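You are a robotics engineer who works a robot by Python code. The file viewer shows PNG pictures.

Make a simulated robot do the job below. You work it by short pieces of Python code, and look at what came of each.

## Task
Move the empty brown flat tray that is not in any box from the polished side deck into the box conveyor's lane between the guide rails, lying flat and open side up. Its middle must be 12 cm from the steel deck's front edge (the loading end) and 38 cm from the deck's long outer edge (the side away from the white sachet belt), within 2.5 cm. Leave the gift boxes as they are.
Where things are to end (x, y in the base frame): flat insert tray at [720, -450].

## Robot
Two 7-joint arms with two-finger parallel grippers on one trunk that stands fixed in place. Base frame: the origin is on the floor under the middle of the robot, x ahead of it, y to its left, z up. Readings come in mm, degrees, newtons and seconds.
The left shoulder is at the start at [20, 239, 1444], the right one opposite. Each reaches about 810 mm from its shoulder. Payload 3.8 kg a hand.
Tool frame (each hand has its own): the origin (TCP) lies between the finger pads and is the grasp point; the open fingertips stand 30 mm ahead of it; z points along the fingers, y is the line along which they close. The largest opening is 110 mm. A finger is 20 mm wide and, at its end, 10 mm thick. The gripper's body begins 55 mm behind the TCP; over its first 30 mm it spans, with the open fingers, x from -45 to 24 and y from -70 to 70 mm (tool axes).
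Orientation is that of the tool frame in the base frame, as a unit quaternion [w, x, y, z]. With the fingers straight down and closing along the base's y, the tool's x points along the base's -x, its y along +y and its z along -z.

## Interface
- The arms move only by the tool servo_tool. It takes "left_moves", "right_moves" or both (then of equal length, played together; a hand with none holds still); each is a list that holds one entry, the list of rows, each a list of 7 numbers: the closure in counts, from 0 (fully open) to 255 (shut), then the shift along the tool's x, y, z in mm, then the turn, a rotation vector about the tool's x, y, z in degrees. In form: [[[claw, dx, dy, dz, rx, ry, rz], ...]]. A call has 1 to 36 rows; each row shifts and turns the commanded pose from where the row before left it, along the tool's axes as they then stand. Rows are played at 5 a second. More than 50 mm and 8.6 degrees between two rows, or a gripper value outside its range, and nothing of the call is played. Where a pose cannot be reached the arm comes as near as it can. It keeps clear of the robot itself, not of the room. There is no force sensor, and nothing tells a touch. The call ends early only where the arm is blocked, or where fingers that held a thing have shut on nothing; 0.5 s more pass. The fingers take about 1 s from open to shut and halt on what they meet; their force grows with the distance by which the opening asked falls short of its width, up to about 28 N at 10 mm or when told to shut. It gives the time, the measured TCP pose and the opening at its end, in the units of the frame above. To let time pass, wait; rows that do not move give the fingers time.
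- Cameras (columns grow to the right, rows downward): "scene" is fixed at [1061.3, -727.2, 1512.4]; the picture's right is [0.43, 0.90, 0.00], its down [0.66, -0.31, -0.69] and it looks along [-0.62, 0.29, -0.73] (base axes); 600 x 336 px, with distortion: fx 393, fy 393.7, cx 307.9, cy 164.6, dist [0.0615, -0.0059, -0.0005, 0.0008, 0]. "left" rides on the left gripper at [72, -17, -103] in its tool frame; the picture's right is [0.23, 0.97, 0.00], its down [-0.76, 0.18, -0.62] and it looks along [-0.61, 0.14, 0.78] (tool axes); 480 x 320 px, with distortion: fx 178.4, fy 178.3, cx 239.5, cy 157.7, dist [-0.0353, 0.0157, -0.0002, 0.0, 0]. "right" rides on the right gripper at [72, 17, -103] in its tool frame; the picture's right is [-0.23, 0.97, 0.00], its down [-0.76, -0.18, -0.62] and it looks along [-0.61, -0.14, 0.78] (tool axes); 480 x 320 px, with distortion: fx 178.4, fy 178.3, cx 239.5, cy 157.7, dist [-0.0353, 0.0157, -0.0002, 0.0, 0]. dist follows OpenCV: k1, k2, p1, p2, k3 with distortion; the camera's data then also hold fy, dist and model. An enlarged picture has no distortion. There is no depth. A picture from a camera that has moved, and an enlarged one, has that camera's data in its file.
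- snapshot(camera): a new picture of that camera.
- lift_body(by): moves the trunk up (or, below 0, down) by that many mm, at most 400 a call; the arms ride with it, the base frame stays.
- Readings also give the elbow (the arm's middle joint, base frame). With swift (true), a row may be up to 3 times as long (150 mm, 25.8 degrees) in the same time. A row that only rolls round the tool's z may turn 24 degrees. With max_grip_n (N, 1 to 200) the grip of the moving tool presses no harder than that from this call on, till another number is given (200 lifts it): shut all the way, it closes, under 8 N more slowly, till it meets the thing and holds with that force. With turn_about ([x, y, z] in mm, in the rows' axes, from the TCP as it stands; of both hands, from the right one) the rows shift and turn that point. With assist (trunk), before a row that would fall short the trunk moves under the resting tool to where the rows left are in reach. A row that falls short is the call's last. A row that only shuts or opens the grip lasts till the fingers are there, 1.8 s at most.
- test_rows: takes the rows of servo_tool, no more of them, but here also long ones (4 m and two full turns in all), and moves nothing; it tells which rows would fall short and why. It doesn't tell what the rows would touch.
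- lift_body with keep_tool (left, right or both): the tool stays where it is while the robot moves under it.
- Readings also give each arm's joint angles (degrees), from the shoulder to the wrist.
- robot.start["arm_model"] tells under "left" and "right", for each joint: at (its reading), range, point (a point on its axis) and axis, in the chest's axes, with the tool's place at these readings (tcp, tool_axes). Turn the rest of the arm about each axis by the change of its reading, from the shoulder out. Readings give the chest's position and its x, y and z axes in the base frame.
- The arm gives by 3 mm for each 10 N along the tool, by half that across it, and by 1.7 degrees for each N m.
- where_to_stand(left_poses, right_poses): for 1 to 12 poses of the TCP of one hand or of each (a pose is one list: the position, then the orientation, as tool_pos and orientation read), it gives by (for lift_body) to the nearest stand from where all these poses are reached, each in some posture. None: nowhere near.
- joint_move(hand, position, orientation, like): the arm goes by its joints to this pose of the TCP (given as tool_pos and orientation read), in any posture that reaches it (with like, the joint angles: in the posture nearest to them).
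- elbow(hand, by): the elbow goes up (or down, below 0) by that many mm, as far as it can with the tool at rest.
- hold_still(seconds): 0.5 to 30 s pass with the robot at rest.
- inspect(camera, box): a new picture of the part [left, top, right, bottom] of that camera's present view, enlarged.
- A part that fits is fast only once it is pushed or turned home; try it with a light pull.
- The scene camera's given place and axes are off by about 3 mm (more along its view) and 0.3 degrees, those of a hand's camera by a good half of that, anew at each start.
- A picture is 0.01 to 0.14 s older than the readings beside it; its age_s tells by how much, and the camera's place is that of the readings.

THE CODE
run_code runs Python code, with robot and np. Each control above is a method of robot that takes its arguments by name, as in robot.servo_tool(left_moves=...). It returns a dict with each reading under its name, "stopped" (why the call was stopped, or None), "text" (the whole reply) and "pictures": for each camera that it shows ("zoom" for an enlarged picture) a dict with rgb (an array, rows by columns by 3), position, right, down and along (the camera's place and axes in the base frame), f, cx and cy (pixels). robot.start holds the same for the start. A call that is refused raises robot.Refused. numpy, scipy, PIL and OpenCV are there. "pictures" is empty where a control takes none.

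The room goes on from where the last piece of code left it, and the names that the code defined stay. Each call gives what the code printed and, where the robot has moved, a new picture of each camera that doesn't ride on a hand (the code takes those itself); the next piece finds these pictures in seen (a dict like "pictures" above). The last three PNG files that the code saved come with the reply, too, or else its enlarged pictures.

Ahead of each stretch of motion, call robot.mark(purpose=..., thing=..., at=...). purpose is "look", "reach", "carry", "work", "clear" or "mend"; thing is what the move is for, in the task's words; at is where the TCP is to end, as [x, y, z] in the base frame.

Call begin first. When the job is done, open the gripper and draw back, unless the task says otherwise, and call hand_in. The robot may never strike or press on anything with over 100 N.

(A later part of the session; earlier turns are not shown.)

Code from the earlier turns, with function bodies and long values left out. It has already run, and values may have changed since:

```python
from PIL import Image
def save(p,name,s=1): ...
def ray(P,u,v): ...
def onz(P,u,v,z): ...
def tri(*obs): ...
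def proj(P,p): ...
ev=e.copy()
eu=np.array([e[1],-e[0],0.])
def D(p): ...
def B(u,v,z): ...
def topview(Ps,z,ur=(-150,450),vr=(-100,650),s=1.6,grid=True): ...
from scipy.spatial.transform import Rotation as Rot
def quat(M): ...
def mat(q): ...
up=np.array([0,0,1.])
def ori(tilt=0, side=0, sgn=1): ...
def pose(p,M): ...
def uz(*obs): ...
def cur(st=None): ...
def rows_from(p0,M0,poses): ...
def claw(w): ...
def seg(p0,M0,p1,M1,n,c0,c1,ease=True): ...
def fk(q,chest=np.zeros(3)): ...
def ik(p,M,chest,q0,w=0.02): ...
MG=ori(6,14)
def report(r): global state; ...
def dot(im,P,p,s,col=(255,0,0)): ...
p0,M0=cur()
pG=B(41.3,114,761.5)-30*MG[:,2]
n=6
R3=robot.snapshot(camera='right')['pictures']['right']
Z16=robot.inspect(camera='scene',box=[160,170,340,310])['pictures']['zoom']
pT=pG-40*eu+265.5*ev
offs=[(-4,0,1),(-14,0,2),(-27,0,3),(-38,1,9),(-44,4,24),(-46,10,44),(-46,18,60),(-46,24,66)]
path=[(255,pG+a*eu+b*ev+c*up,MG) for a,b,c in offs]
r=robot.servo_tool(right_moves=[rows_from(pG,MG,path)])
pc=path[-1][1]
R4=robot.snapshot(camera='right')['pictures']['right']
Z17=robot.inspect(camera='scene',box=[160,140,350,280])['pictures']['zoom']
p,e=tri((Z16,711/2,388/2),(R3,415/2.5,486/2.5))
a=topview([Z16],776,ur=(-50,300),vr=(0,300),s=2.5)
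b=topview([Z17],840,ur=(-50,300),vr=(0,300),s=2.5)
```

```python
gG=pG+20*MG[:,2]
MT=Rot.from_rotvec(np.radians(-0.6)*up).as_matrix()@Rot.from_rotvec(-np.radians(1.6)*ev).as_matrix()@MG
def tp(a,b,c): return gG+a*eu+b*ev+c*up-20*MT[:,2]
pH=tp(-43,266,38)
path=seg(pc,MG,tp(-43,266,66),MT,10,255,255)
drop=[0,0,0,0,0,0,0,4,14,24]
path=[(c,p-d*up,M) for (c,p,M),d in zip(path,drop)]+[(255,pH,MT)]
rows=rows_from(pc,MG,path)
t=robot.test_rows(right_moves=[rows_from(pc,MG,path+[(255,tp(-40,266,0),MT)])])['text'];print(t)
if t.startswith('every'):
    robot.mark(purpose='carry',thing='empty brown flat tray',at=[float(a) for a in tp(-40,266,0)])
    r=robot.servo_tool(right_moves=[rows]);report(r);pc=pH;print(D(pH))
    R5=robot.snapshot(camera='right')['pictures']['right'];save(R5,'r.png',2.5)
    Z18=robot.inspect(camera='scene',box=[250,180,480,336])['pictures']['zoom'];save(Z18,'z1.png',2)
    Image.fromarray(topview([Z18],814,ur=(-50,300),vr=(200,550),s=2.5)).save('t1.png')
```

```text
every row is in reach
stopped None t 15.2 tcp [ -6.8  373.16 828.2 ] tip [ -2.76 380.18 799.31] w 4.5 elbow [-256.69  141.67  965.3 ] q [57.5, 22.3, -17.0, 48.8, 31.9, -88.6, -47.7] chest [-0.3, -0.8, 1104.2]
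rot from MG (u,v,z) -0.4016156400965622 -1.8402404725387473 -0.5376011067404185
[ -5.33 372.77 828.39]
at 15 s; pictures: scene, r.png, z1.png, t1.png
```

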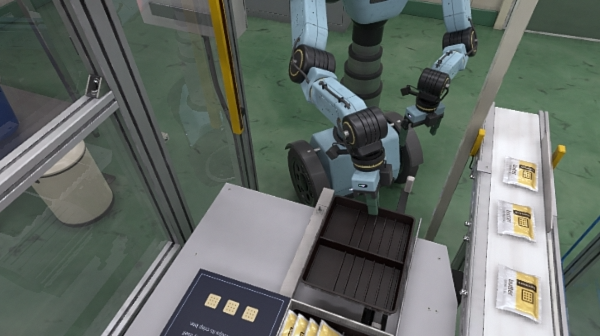

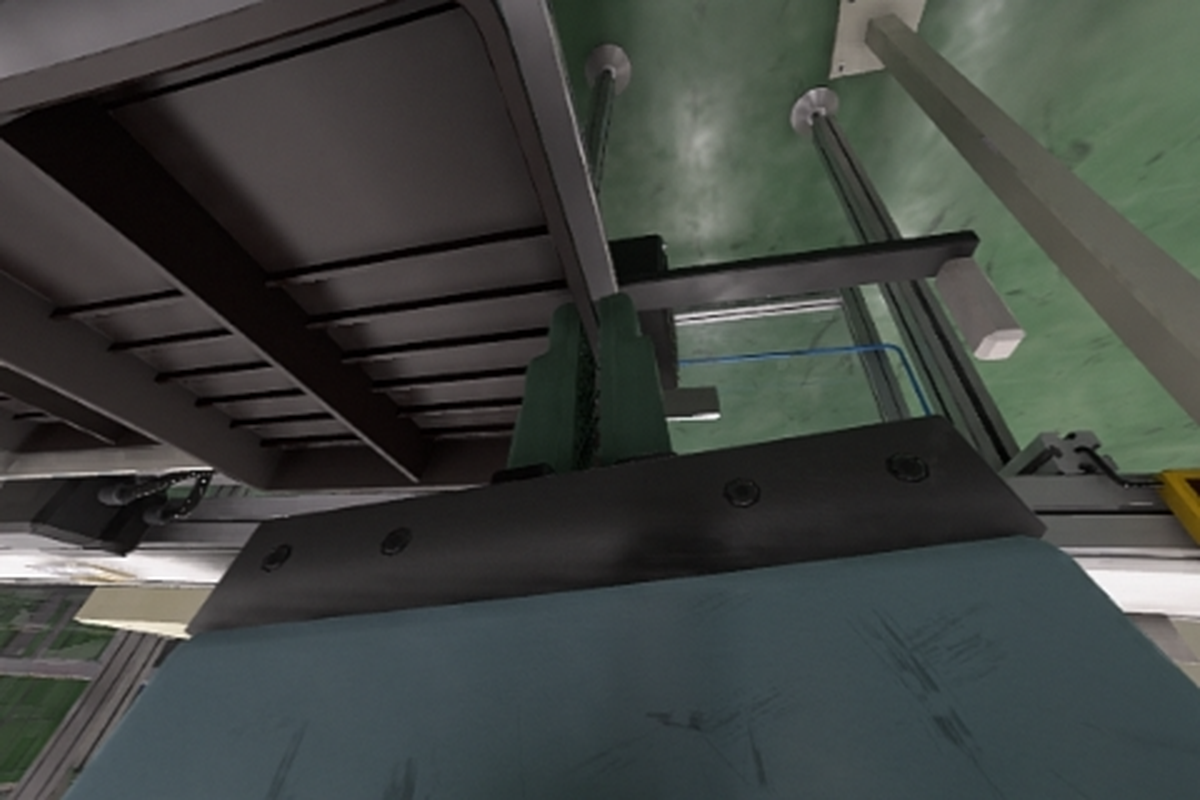

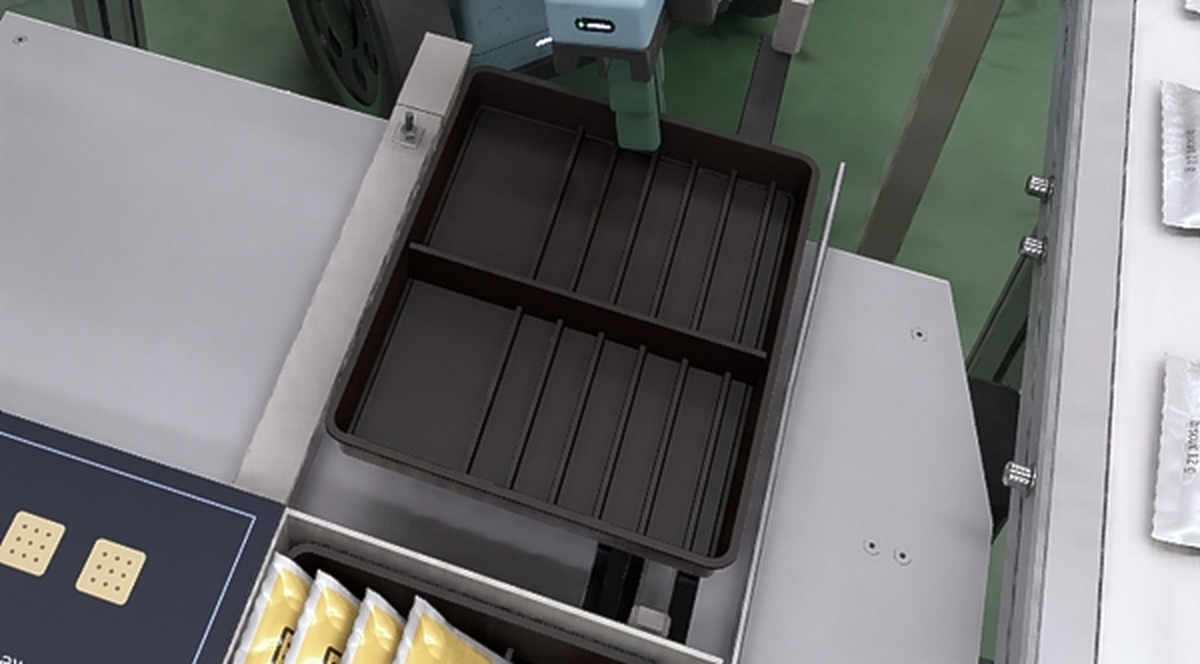

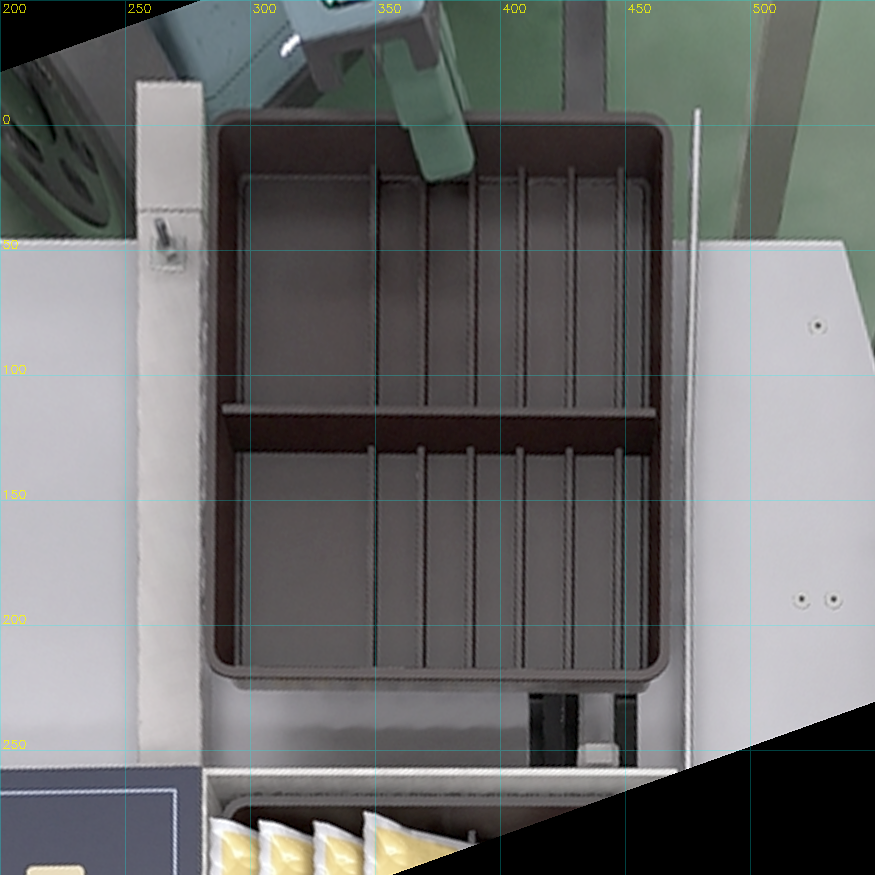

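```python
pP=tp(-39.5,267,-0.3)
path=seg(pc,MT,pP,MT,5,255,255)
robot.mark(purpose='carry',thing='empty brown flat tray',at=[float(a) for a in pP])
r=robot.servo_tool(right_moves=[rows_from(pc,MT,path)]);report(r);pc=pP
R6=robot.snapshot(camera='right')['pictures']['right'];save(R6,'r.png',2.5)
Z19=robot.inspect(camera='scene',box=[250,180,480,336])['pictures']['zoom'];save(Z19,'z1.png',2)
Image.fromarray(topview([Z19],776,ur=(-50,300),vr=(200,550),s=2.5)).save('t1.png')
```

```text
stopped None t 16.5 tcp [ -4.26 373.58 790.7 ] tip [ -0.17 380.7  761.85] w 4.5 elbow [-264.96  141.32  959.4 ] q [56.6, 21.1, -17.3, 43.1, 31.6, -82.5, -49.8] chest [-0.5, -0.7, 1104.2]
rot from MG (u,v,z) -0.19104895367120228 -1.9254837027327165 -0.5371491541624999
at 17 s; pictures: scene, r.png, z1.png, t1.png
```

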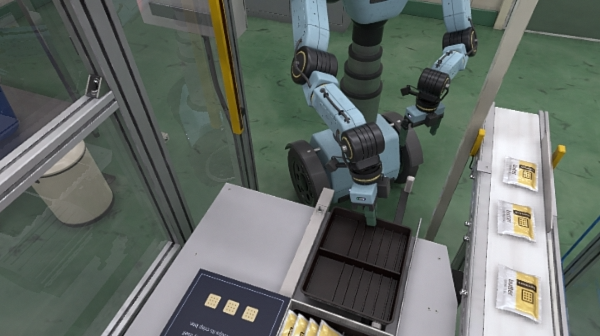

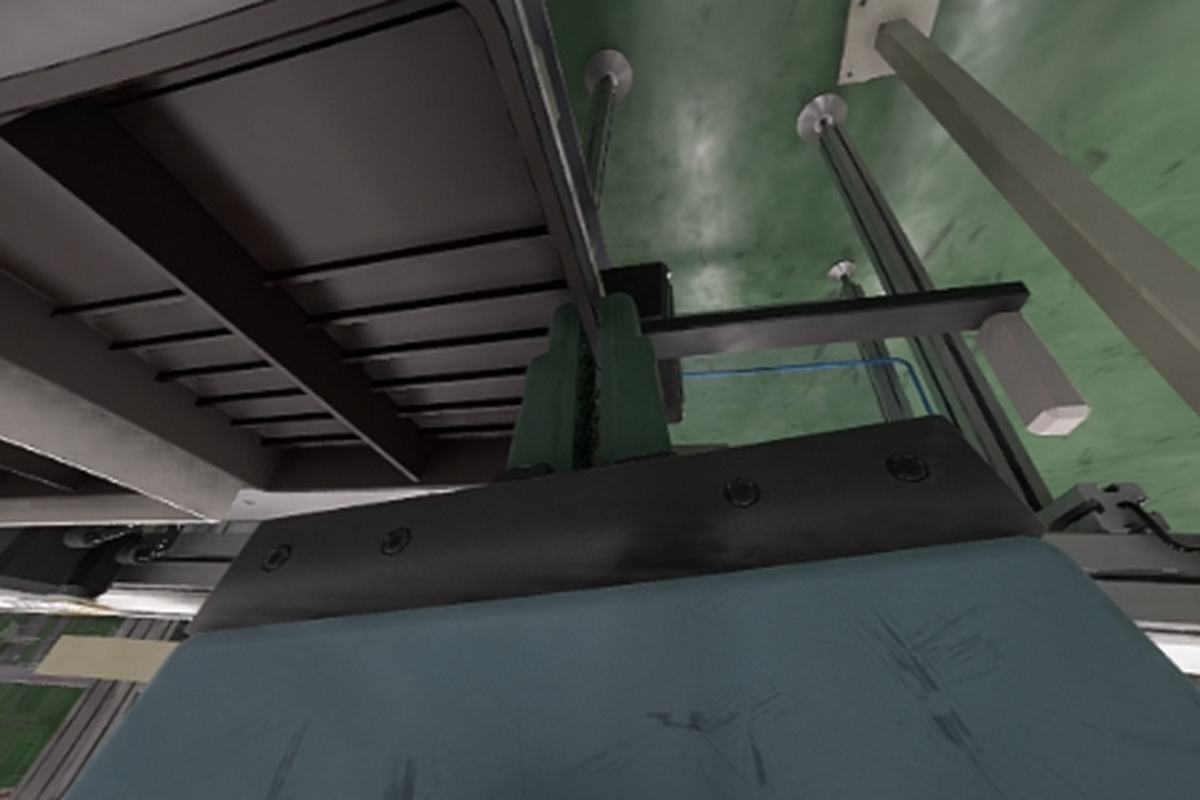

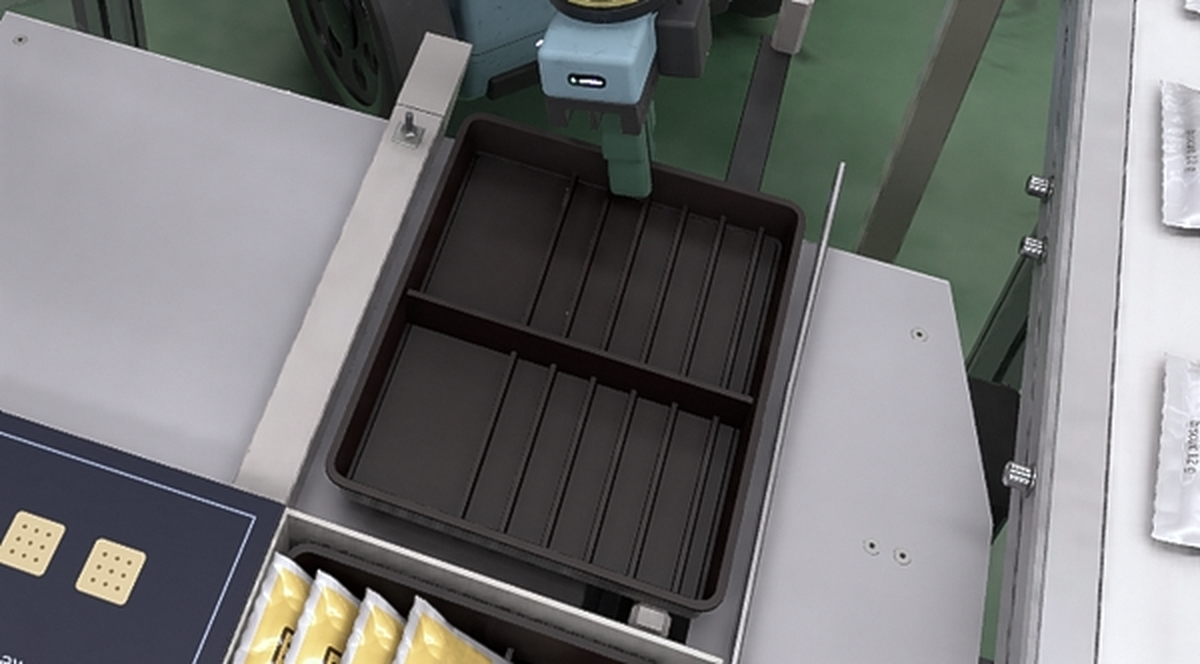

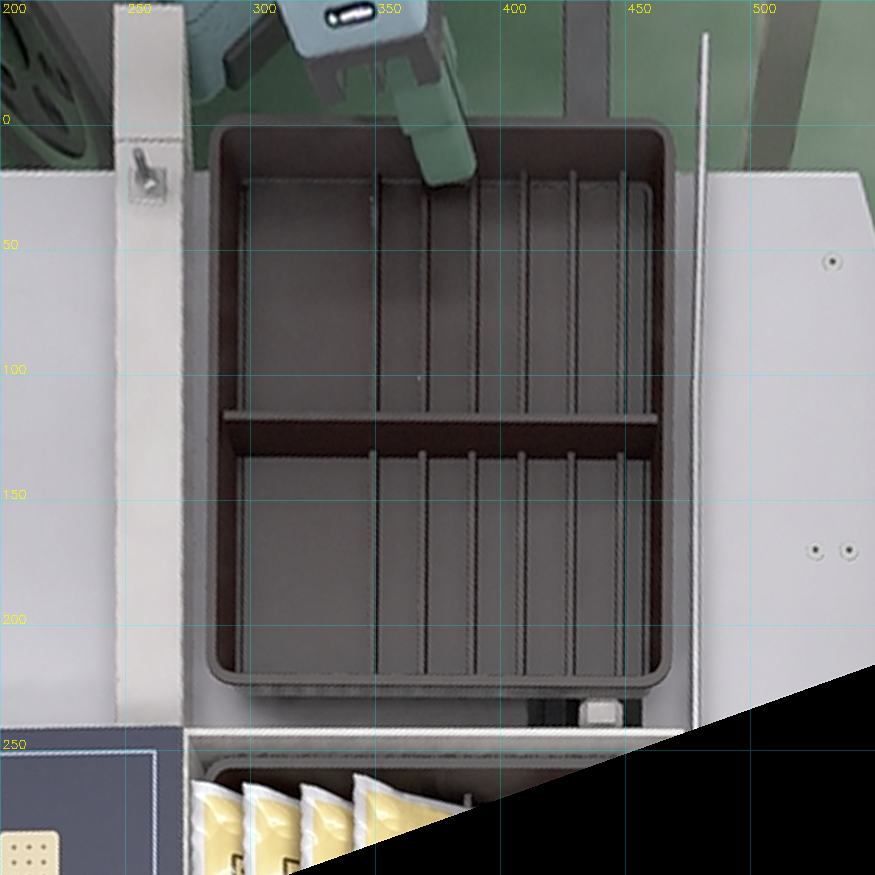

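```python
zt=MT[:,2]
pE=pP+125*up-55*eu-35*ev
path=[(claw(26),pP-0.6*up,MT),(claw(26),pP-0.6*up,MT),(claw(26),pP-0.6*up,MT),(claw(34),pP-8*zt,MT),(claw(50),pP-28*zt,MT),(claw(72),pP-58*zt-3*eu,MT),(claw(94),pP+88*up-24*eu-23*ev,MT),(0,pP+113*up-43*eu-31*ev,MT),(0,pE,MT)]
rows=rows_from(pc,MT,path)
t=robot.test_rows(right_moves=[rows])['text'];print(t)
if t.startswith('every'):
    robot.mark(purpose='clear',thing='empty brown flat tray',at=[float(a) for a in pE])
    r=robot.servo_tool(right_moves=[rows]);report(r)
    R7=robot.snapshot(camera='right')['pictures']['right'];save(R7,'r.png',2.5)
    Z20=robot.inspect(camera='scene',box=[170,170,480,336])['pictures']['zoom'];save(Z20,'z1.png',2)
    Image.fromarray(topview([Z20],776,ur=(-50,300),vr=(50,550),s=2.5)).save('t1.png')
    print(B(111,376.5,750))
```

```text
every row is in reach
stopped None t 19.2 tcp [-55.14 338.92 912.6 ] tip [-51.02 345.97 883.73] w 109.6 elbow [-256.03  102.77  948.4 ] q [51.8, 27.6, -13.0, 77.4, 36.1, -108.7, -37.8] chest [-0.4, -0.9, 1104.2]
rot from MG (u,v,z) -0.3391894499085083 -1.9880864297995342 -0.5525384761374292
[ 719.56 -446.83  750.  ]
at 19 s; pictures: scene, r.png, z1.png, t1.png
```

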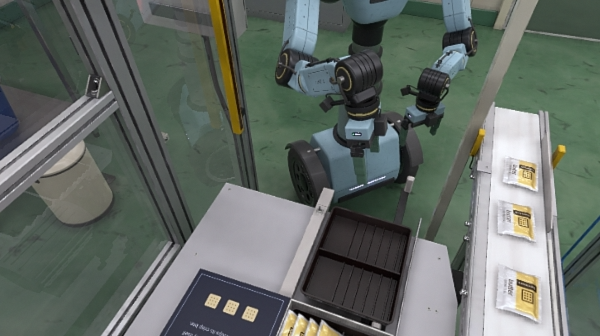

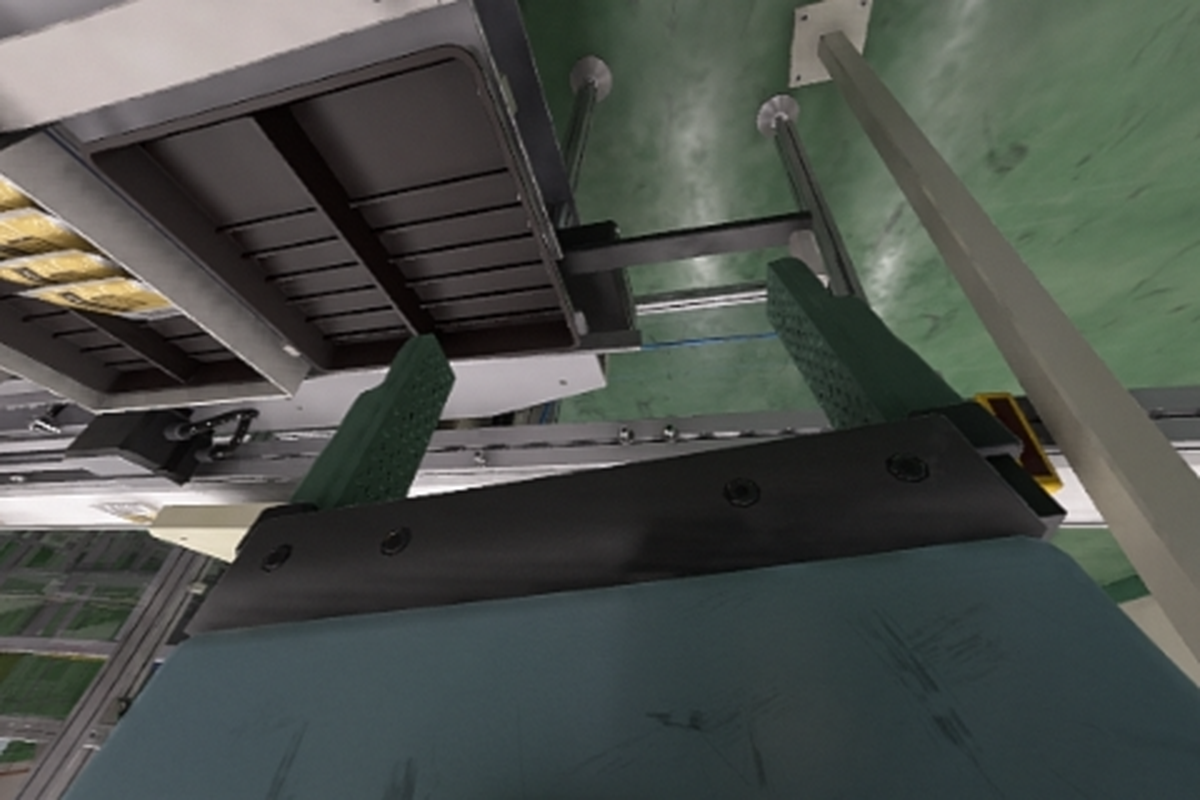

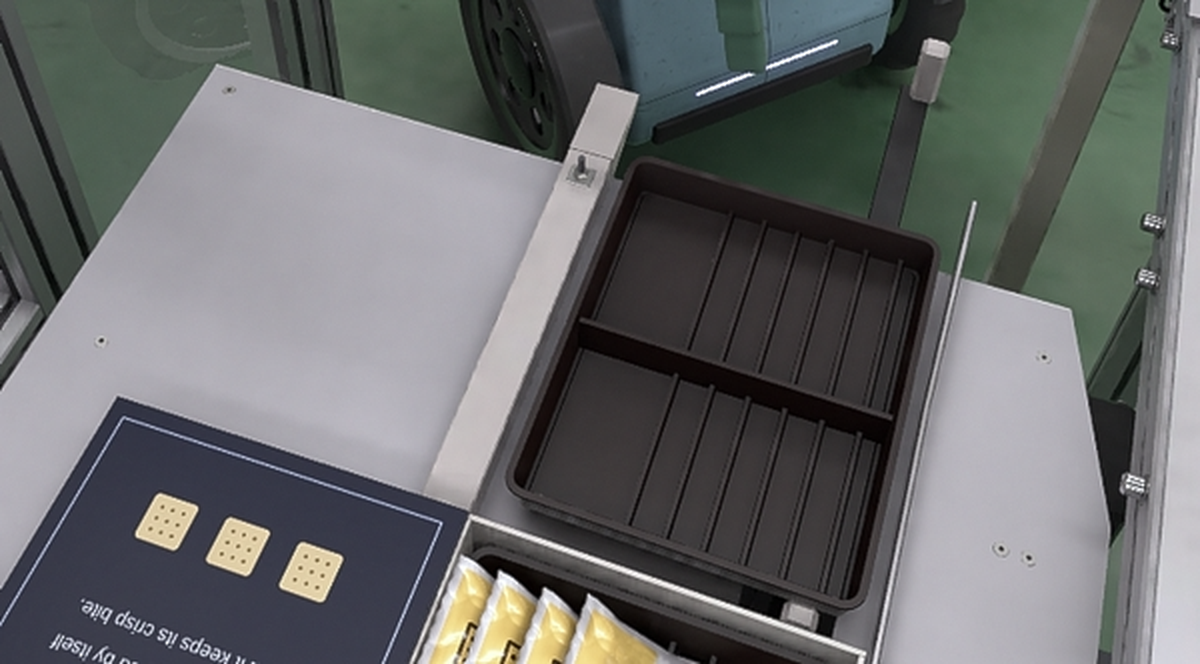

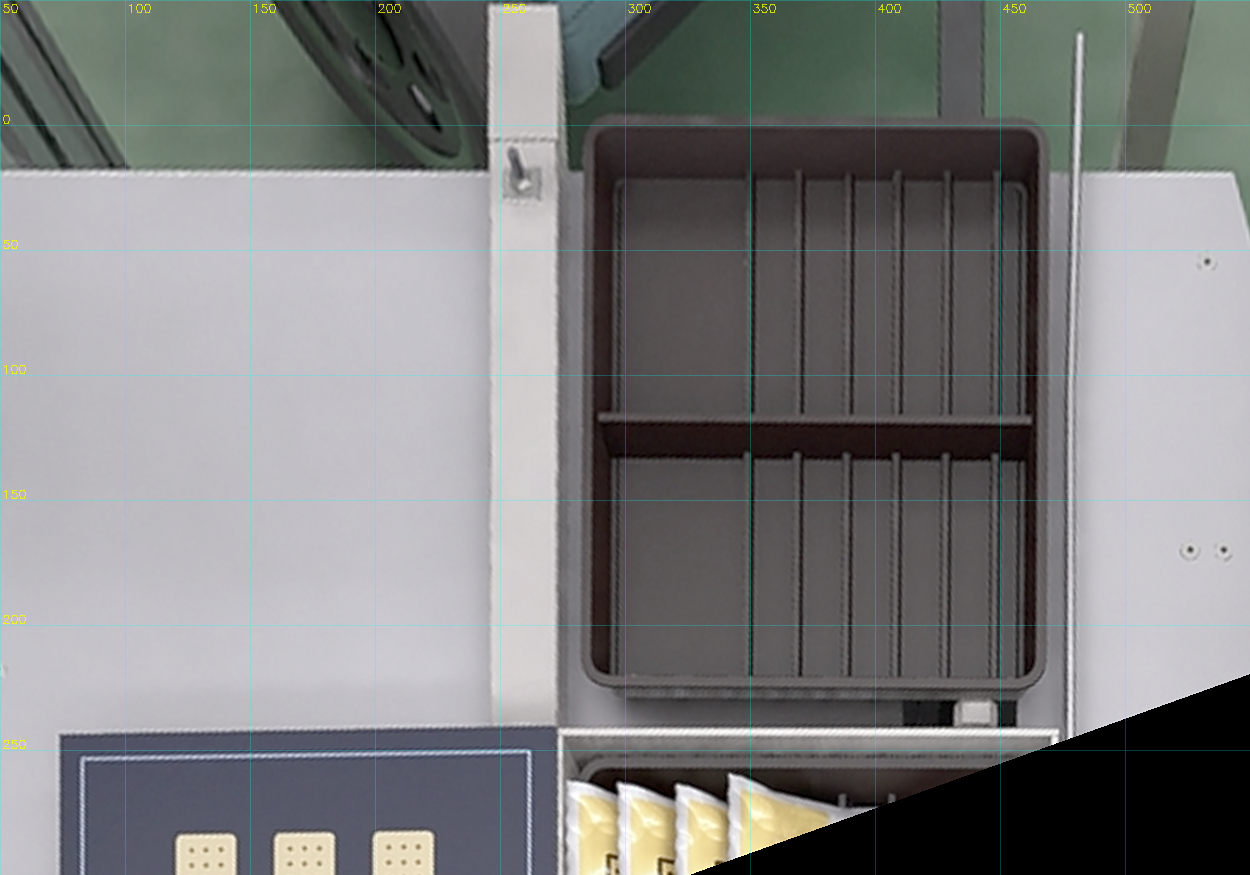

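Request:
hand_in()

```text
Handed in.
```

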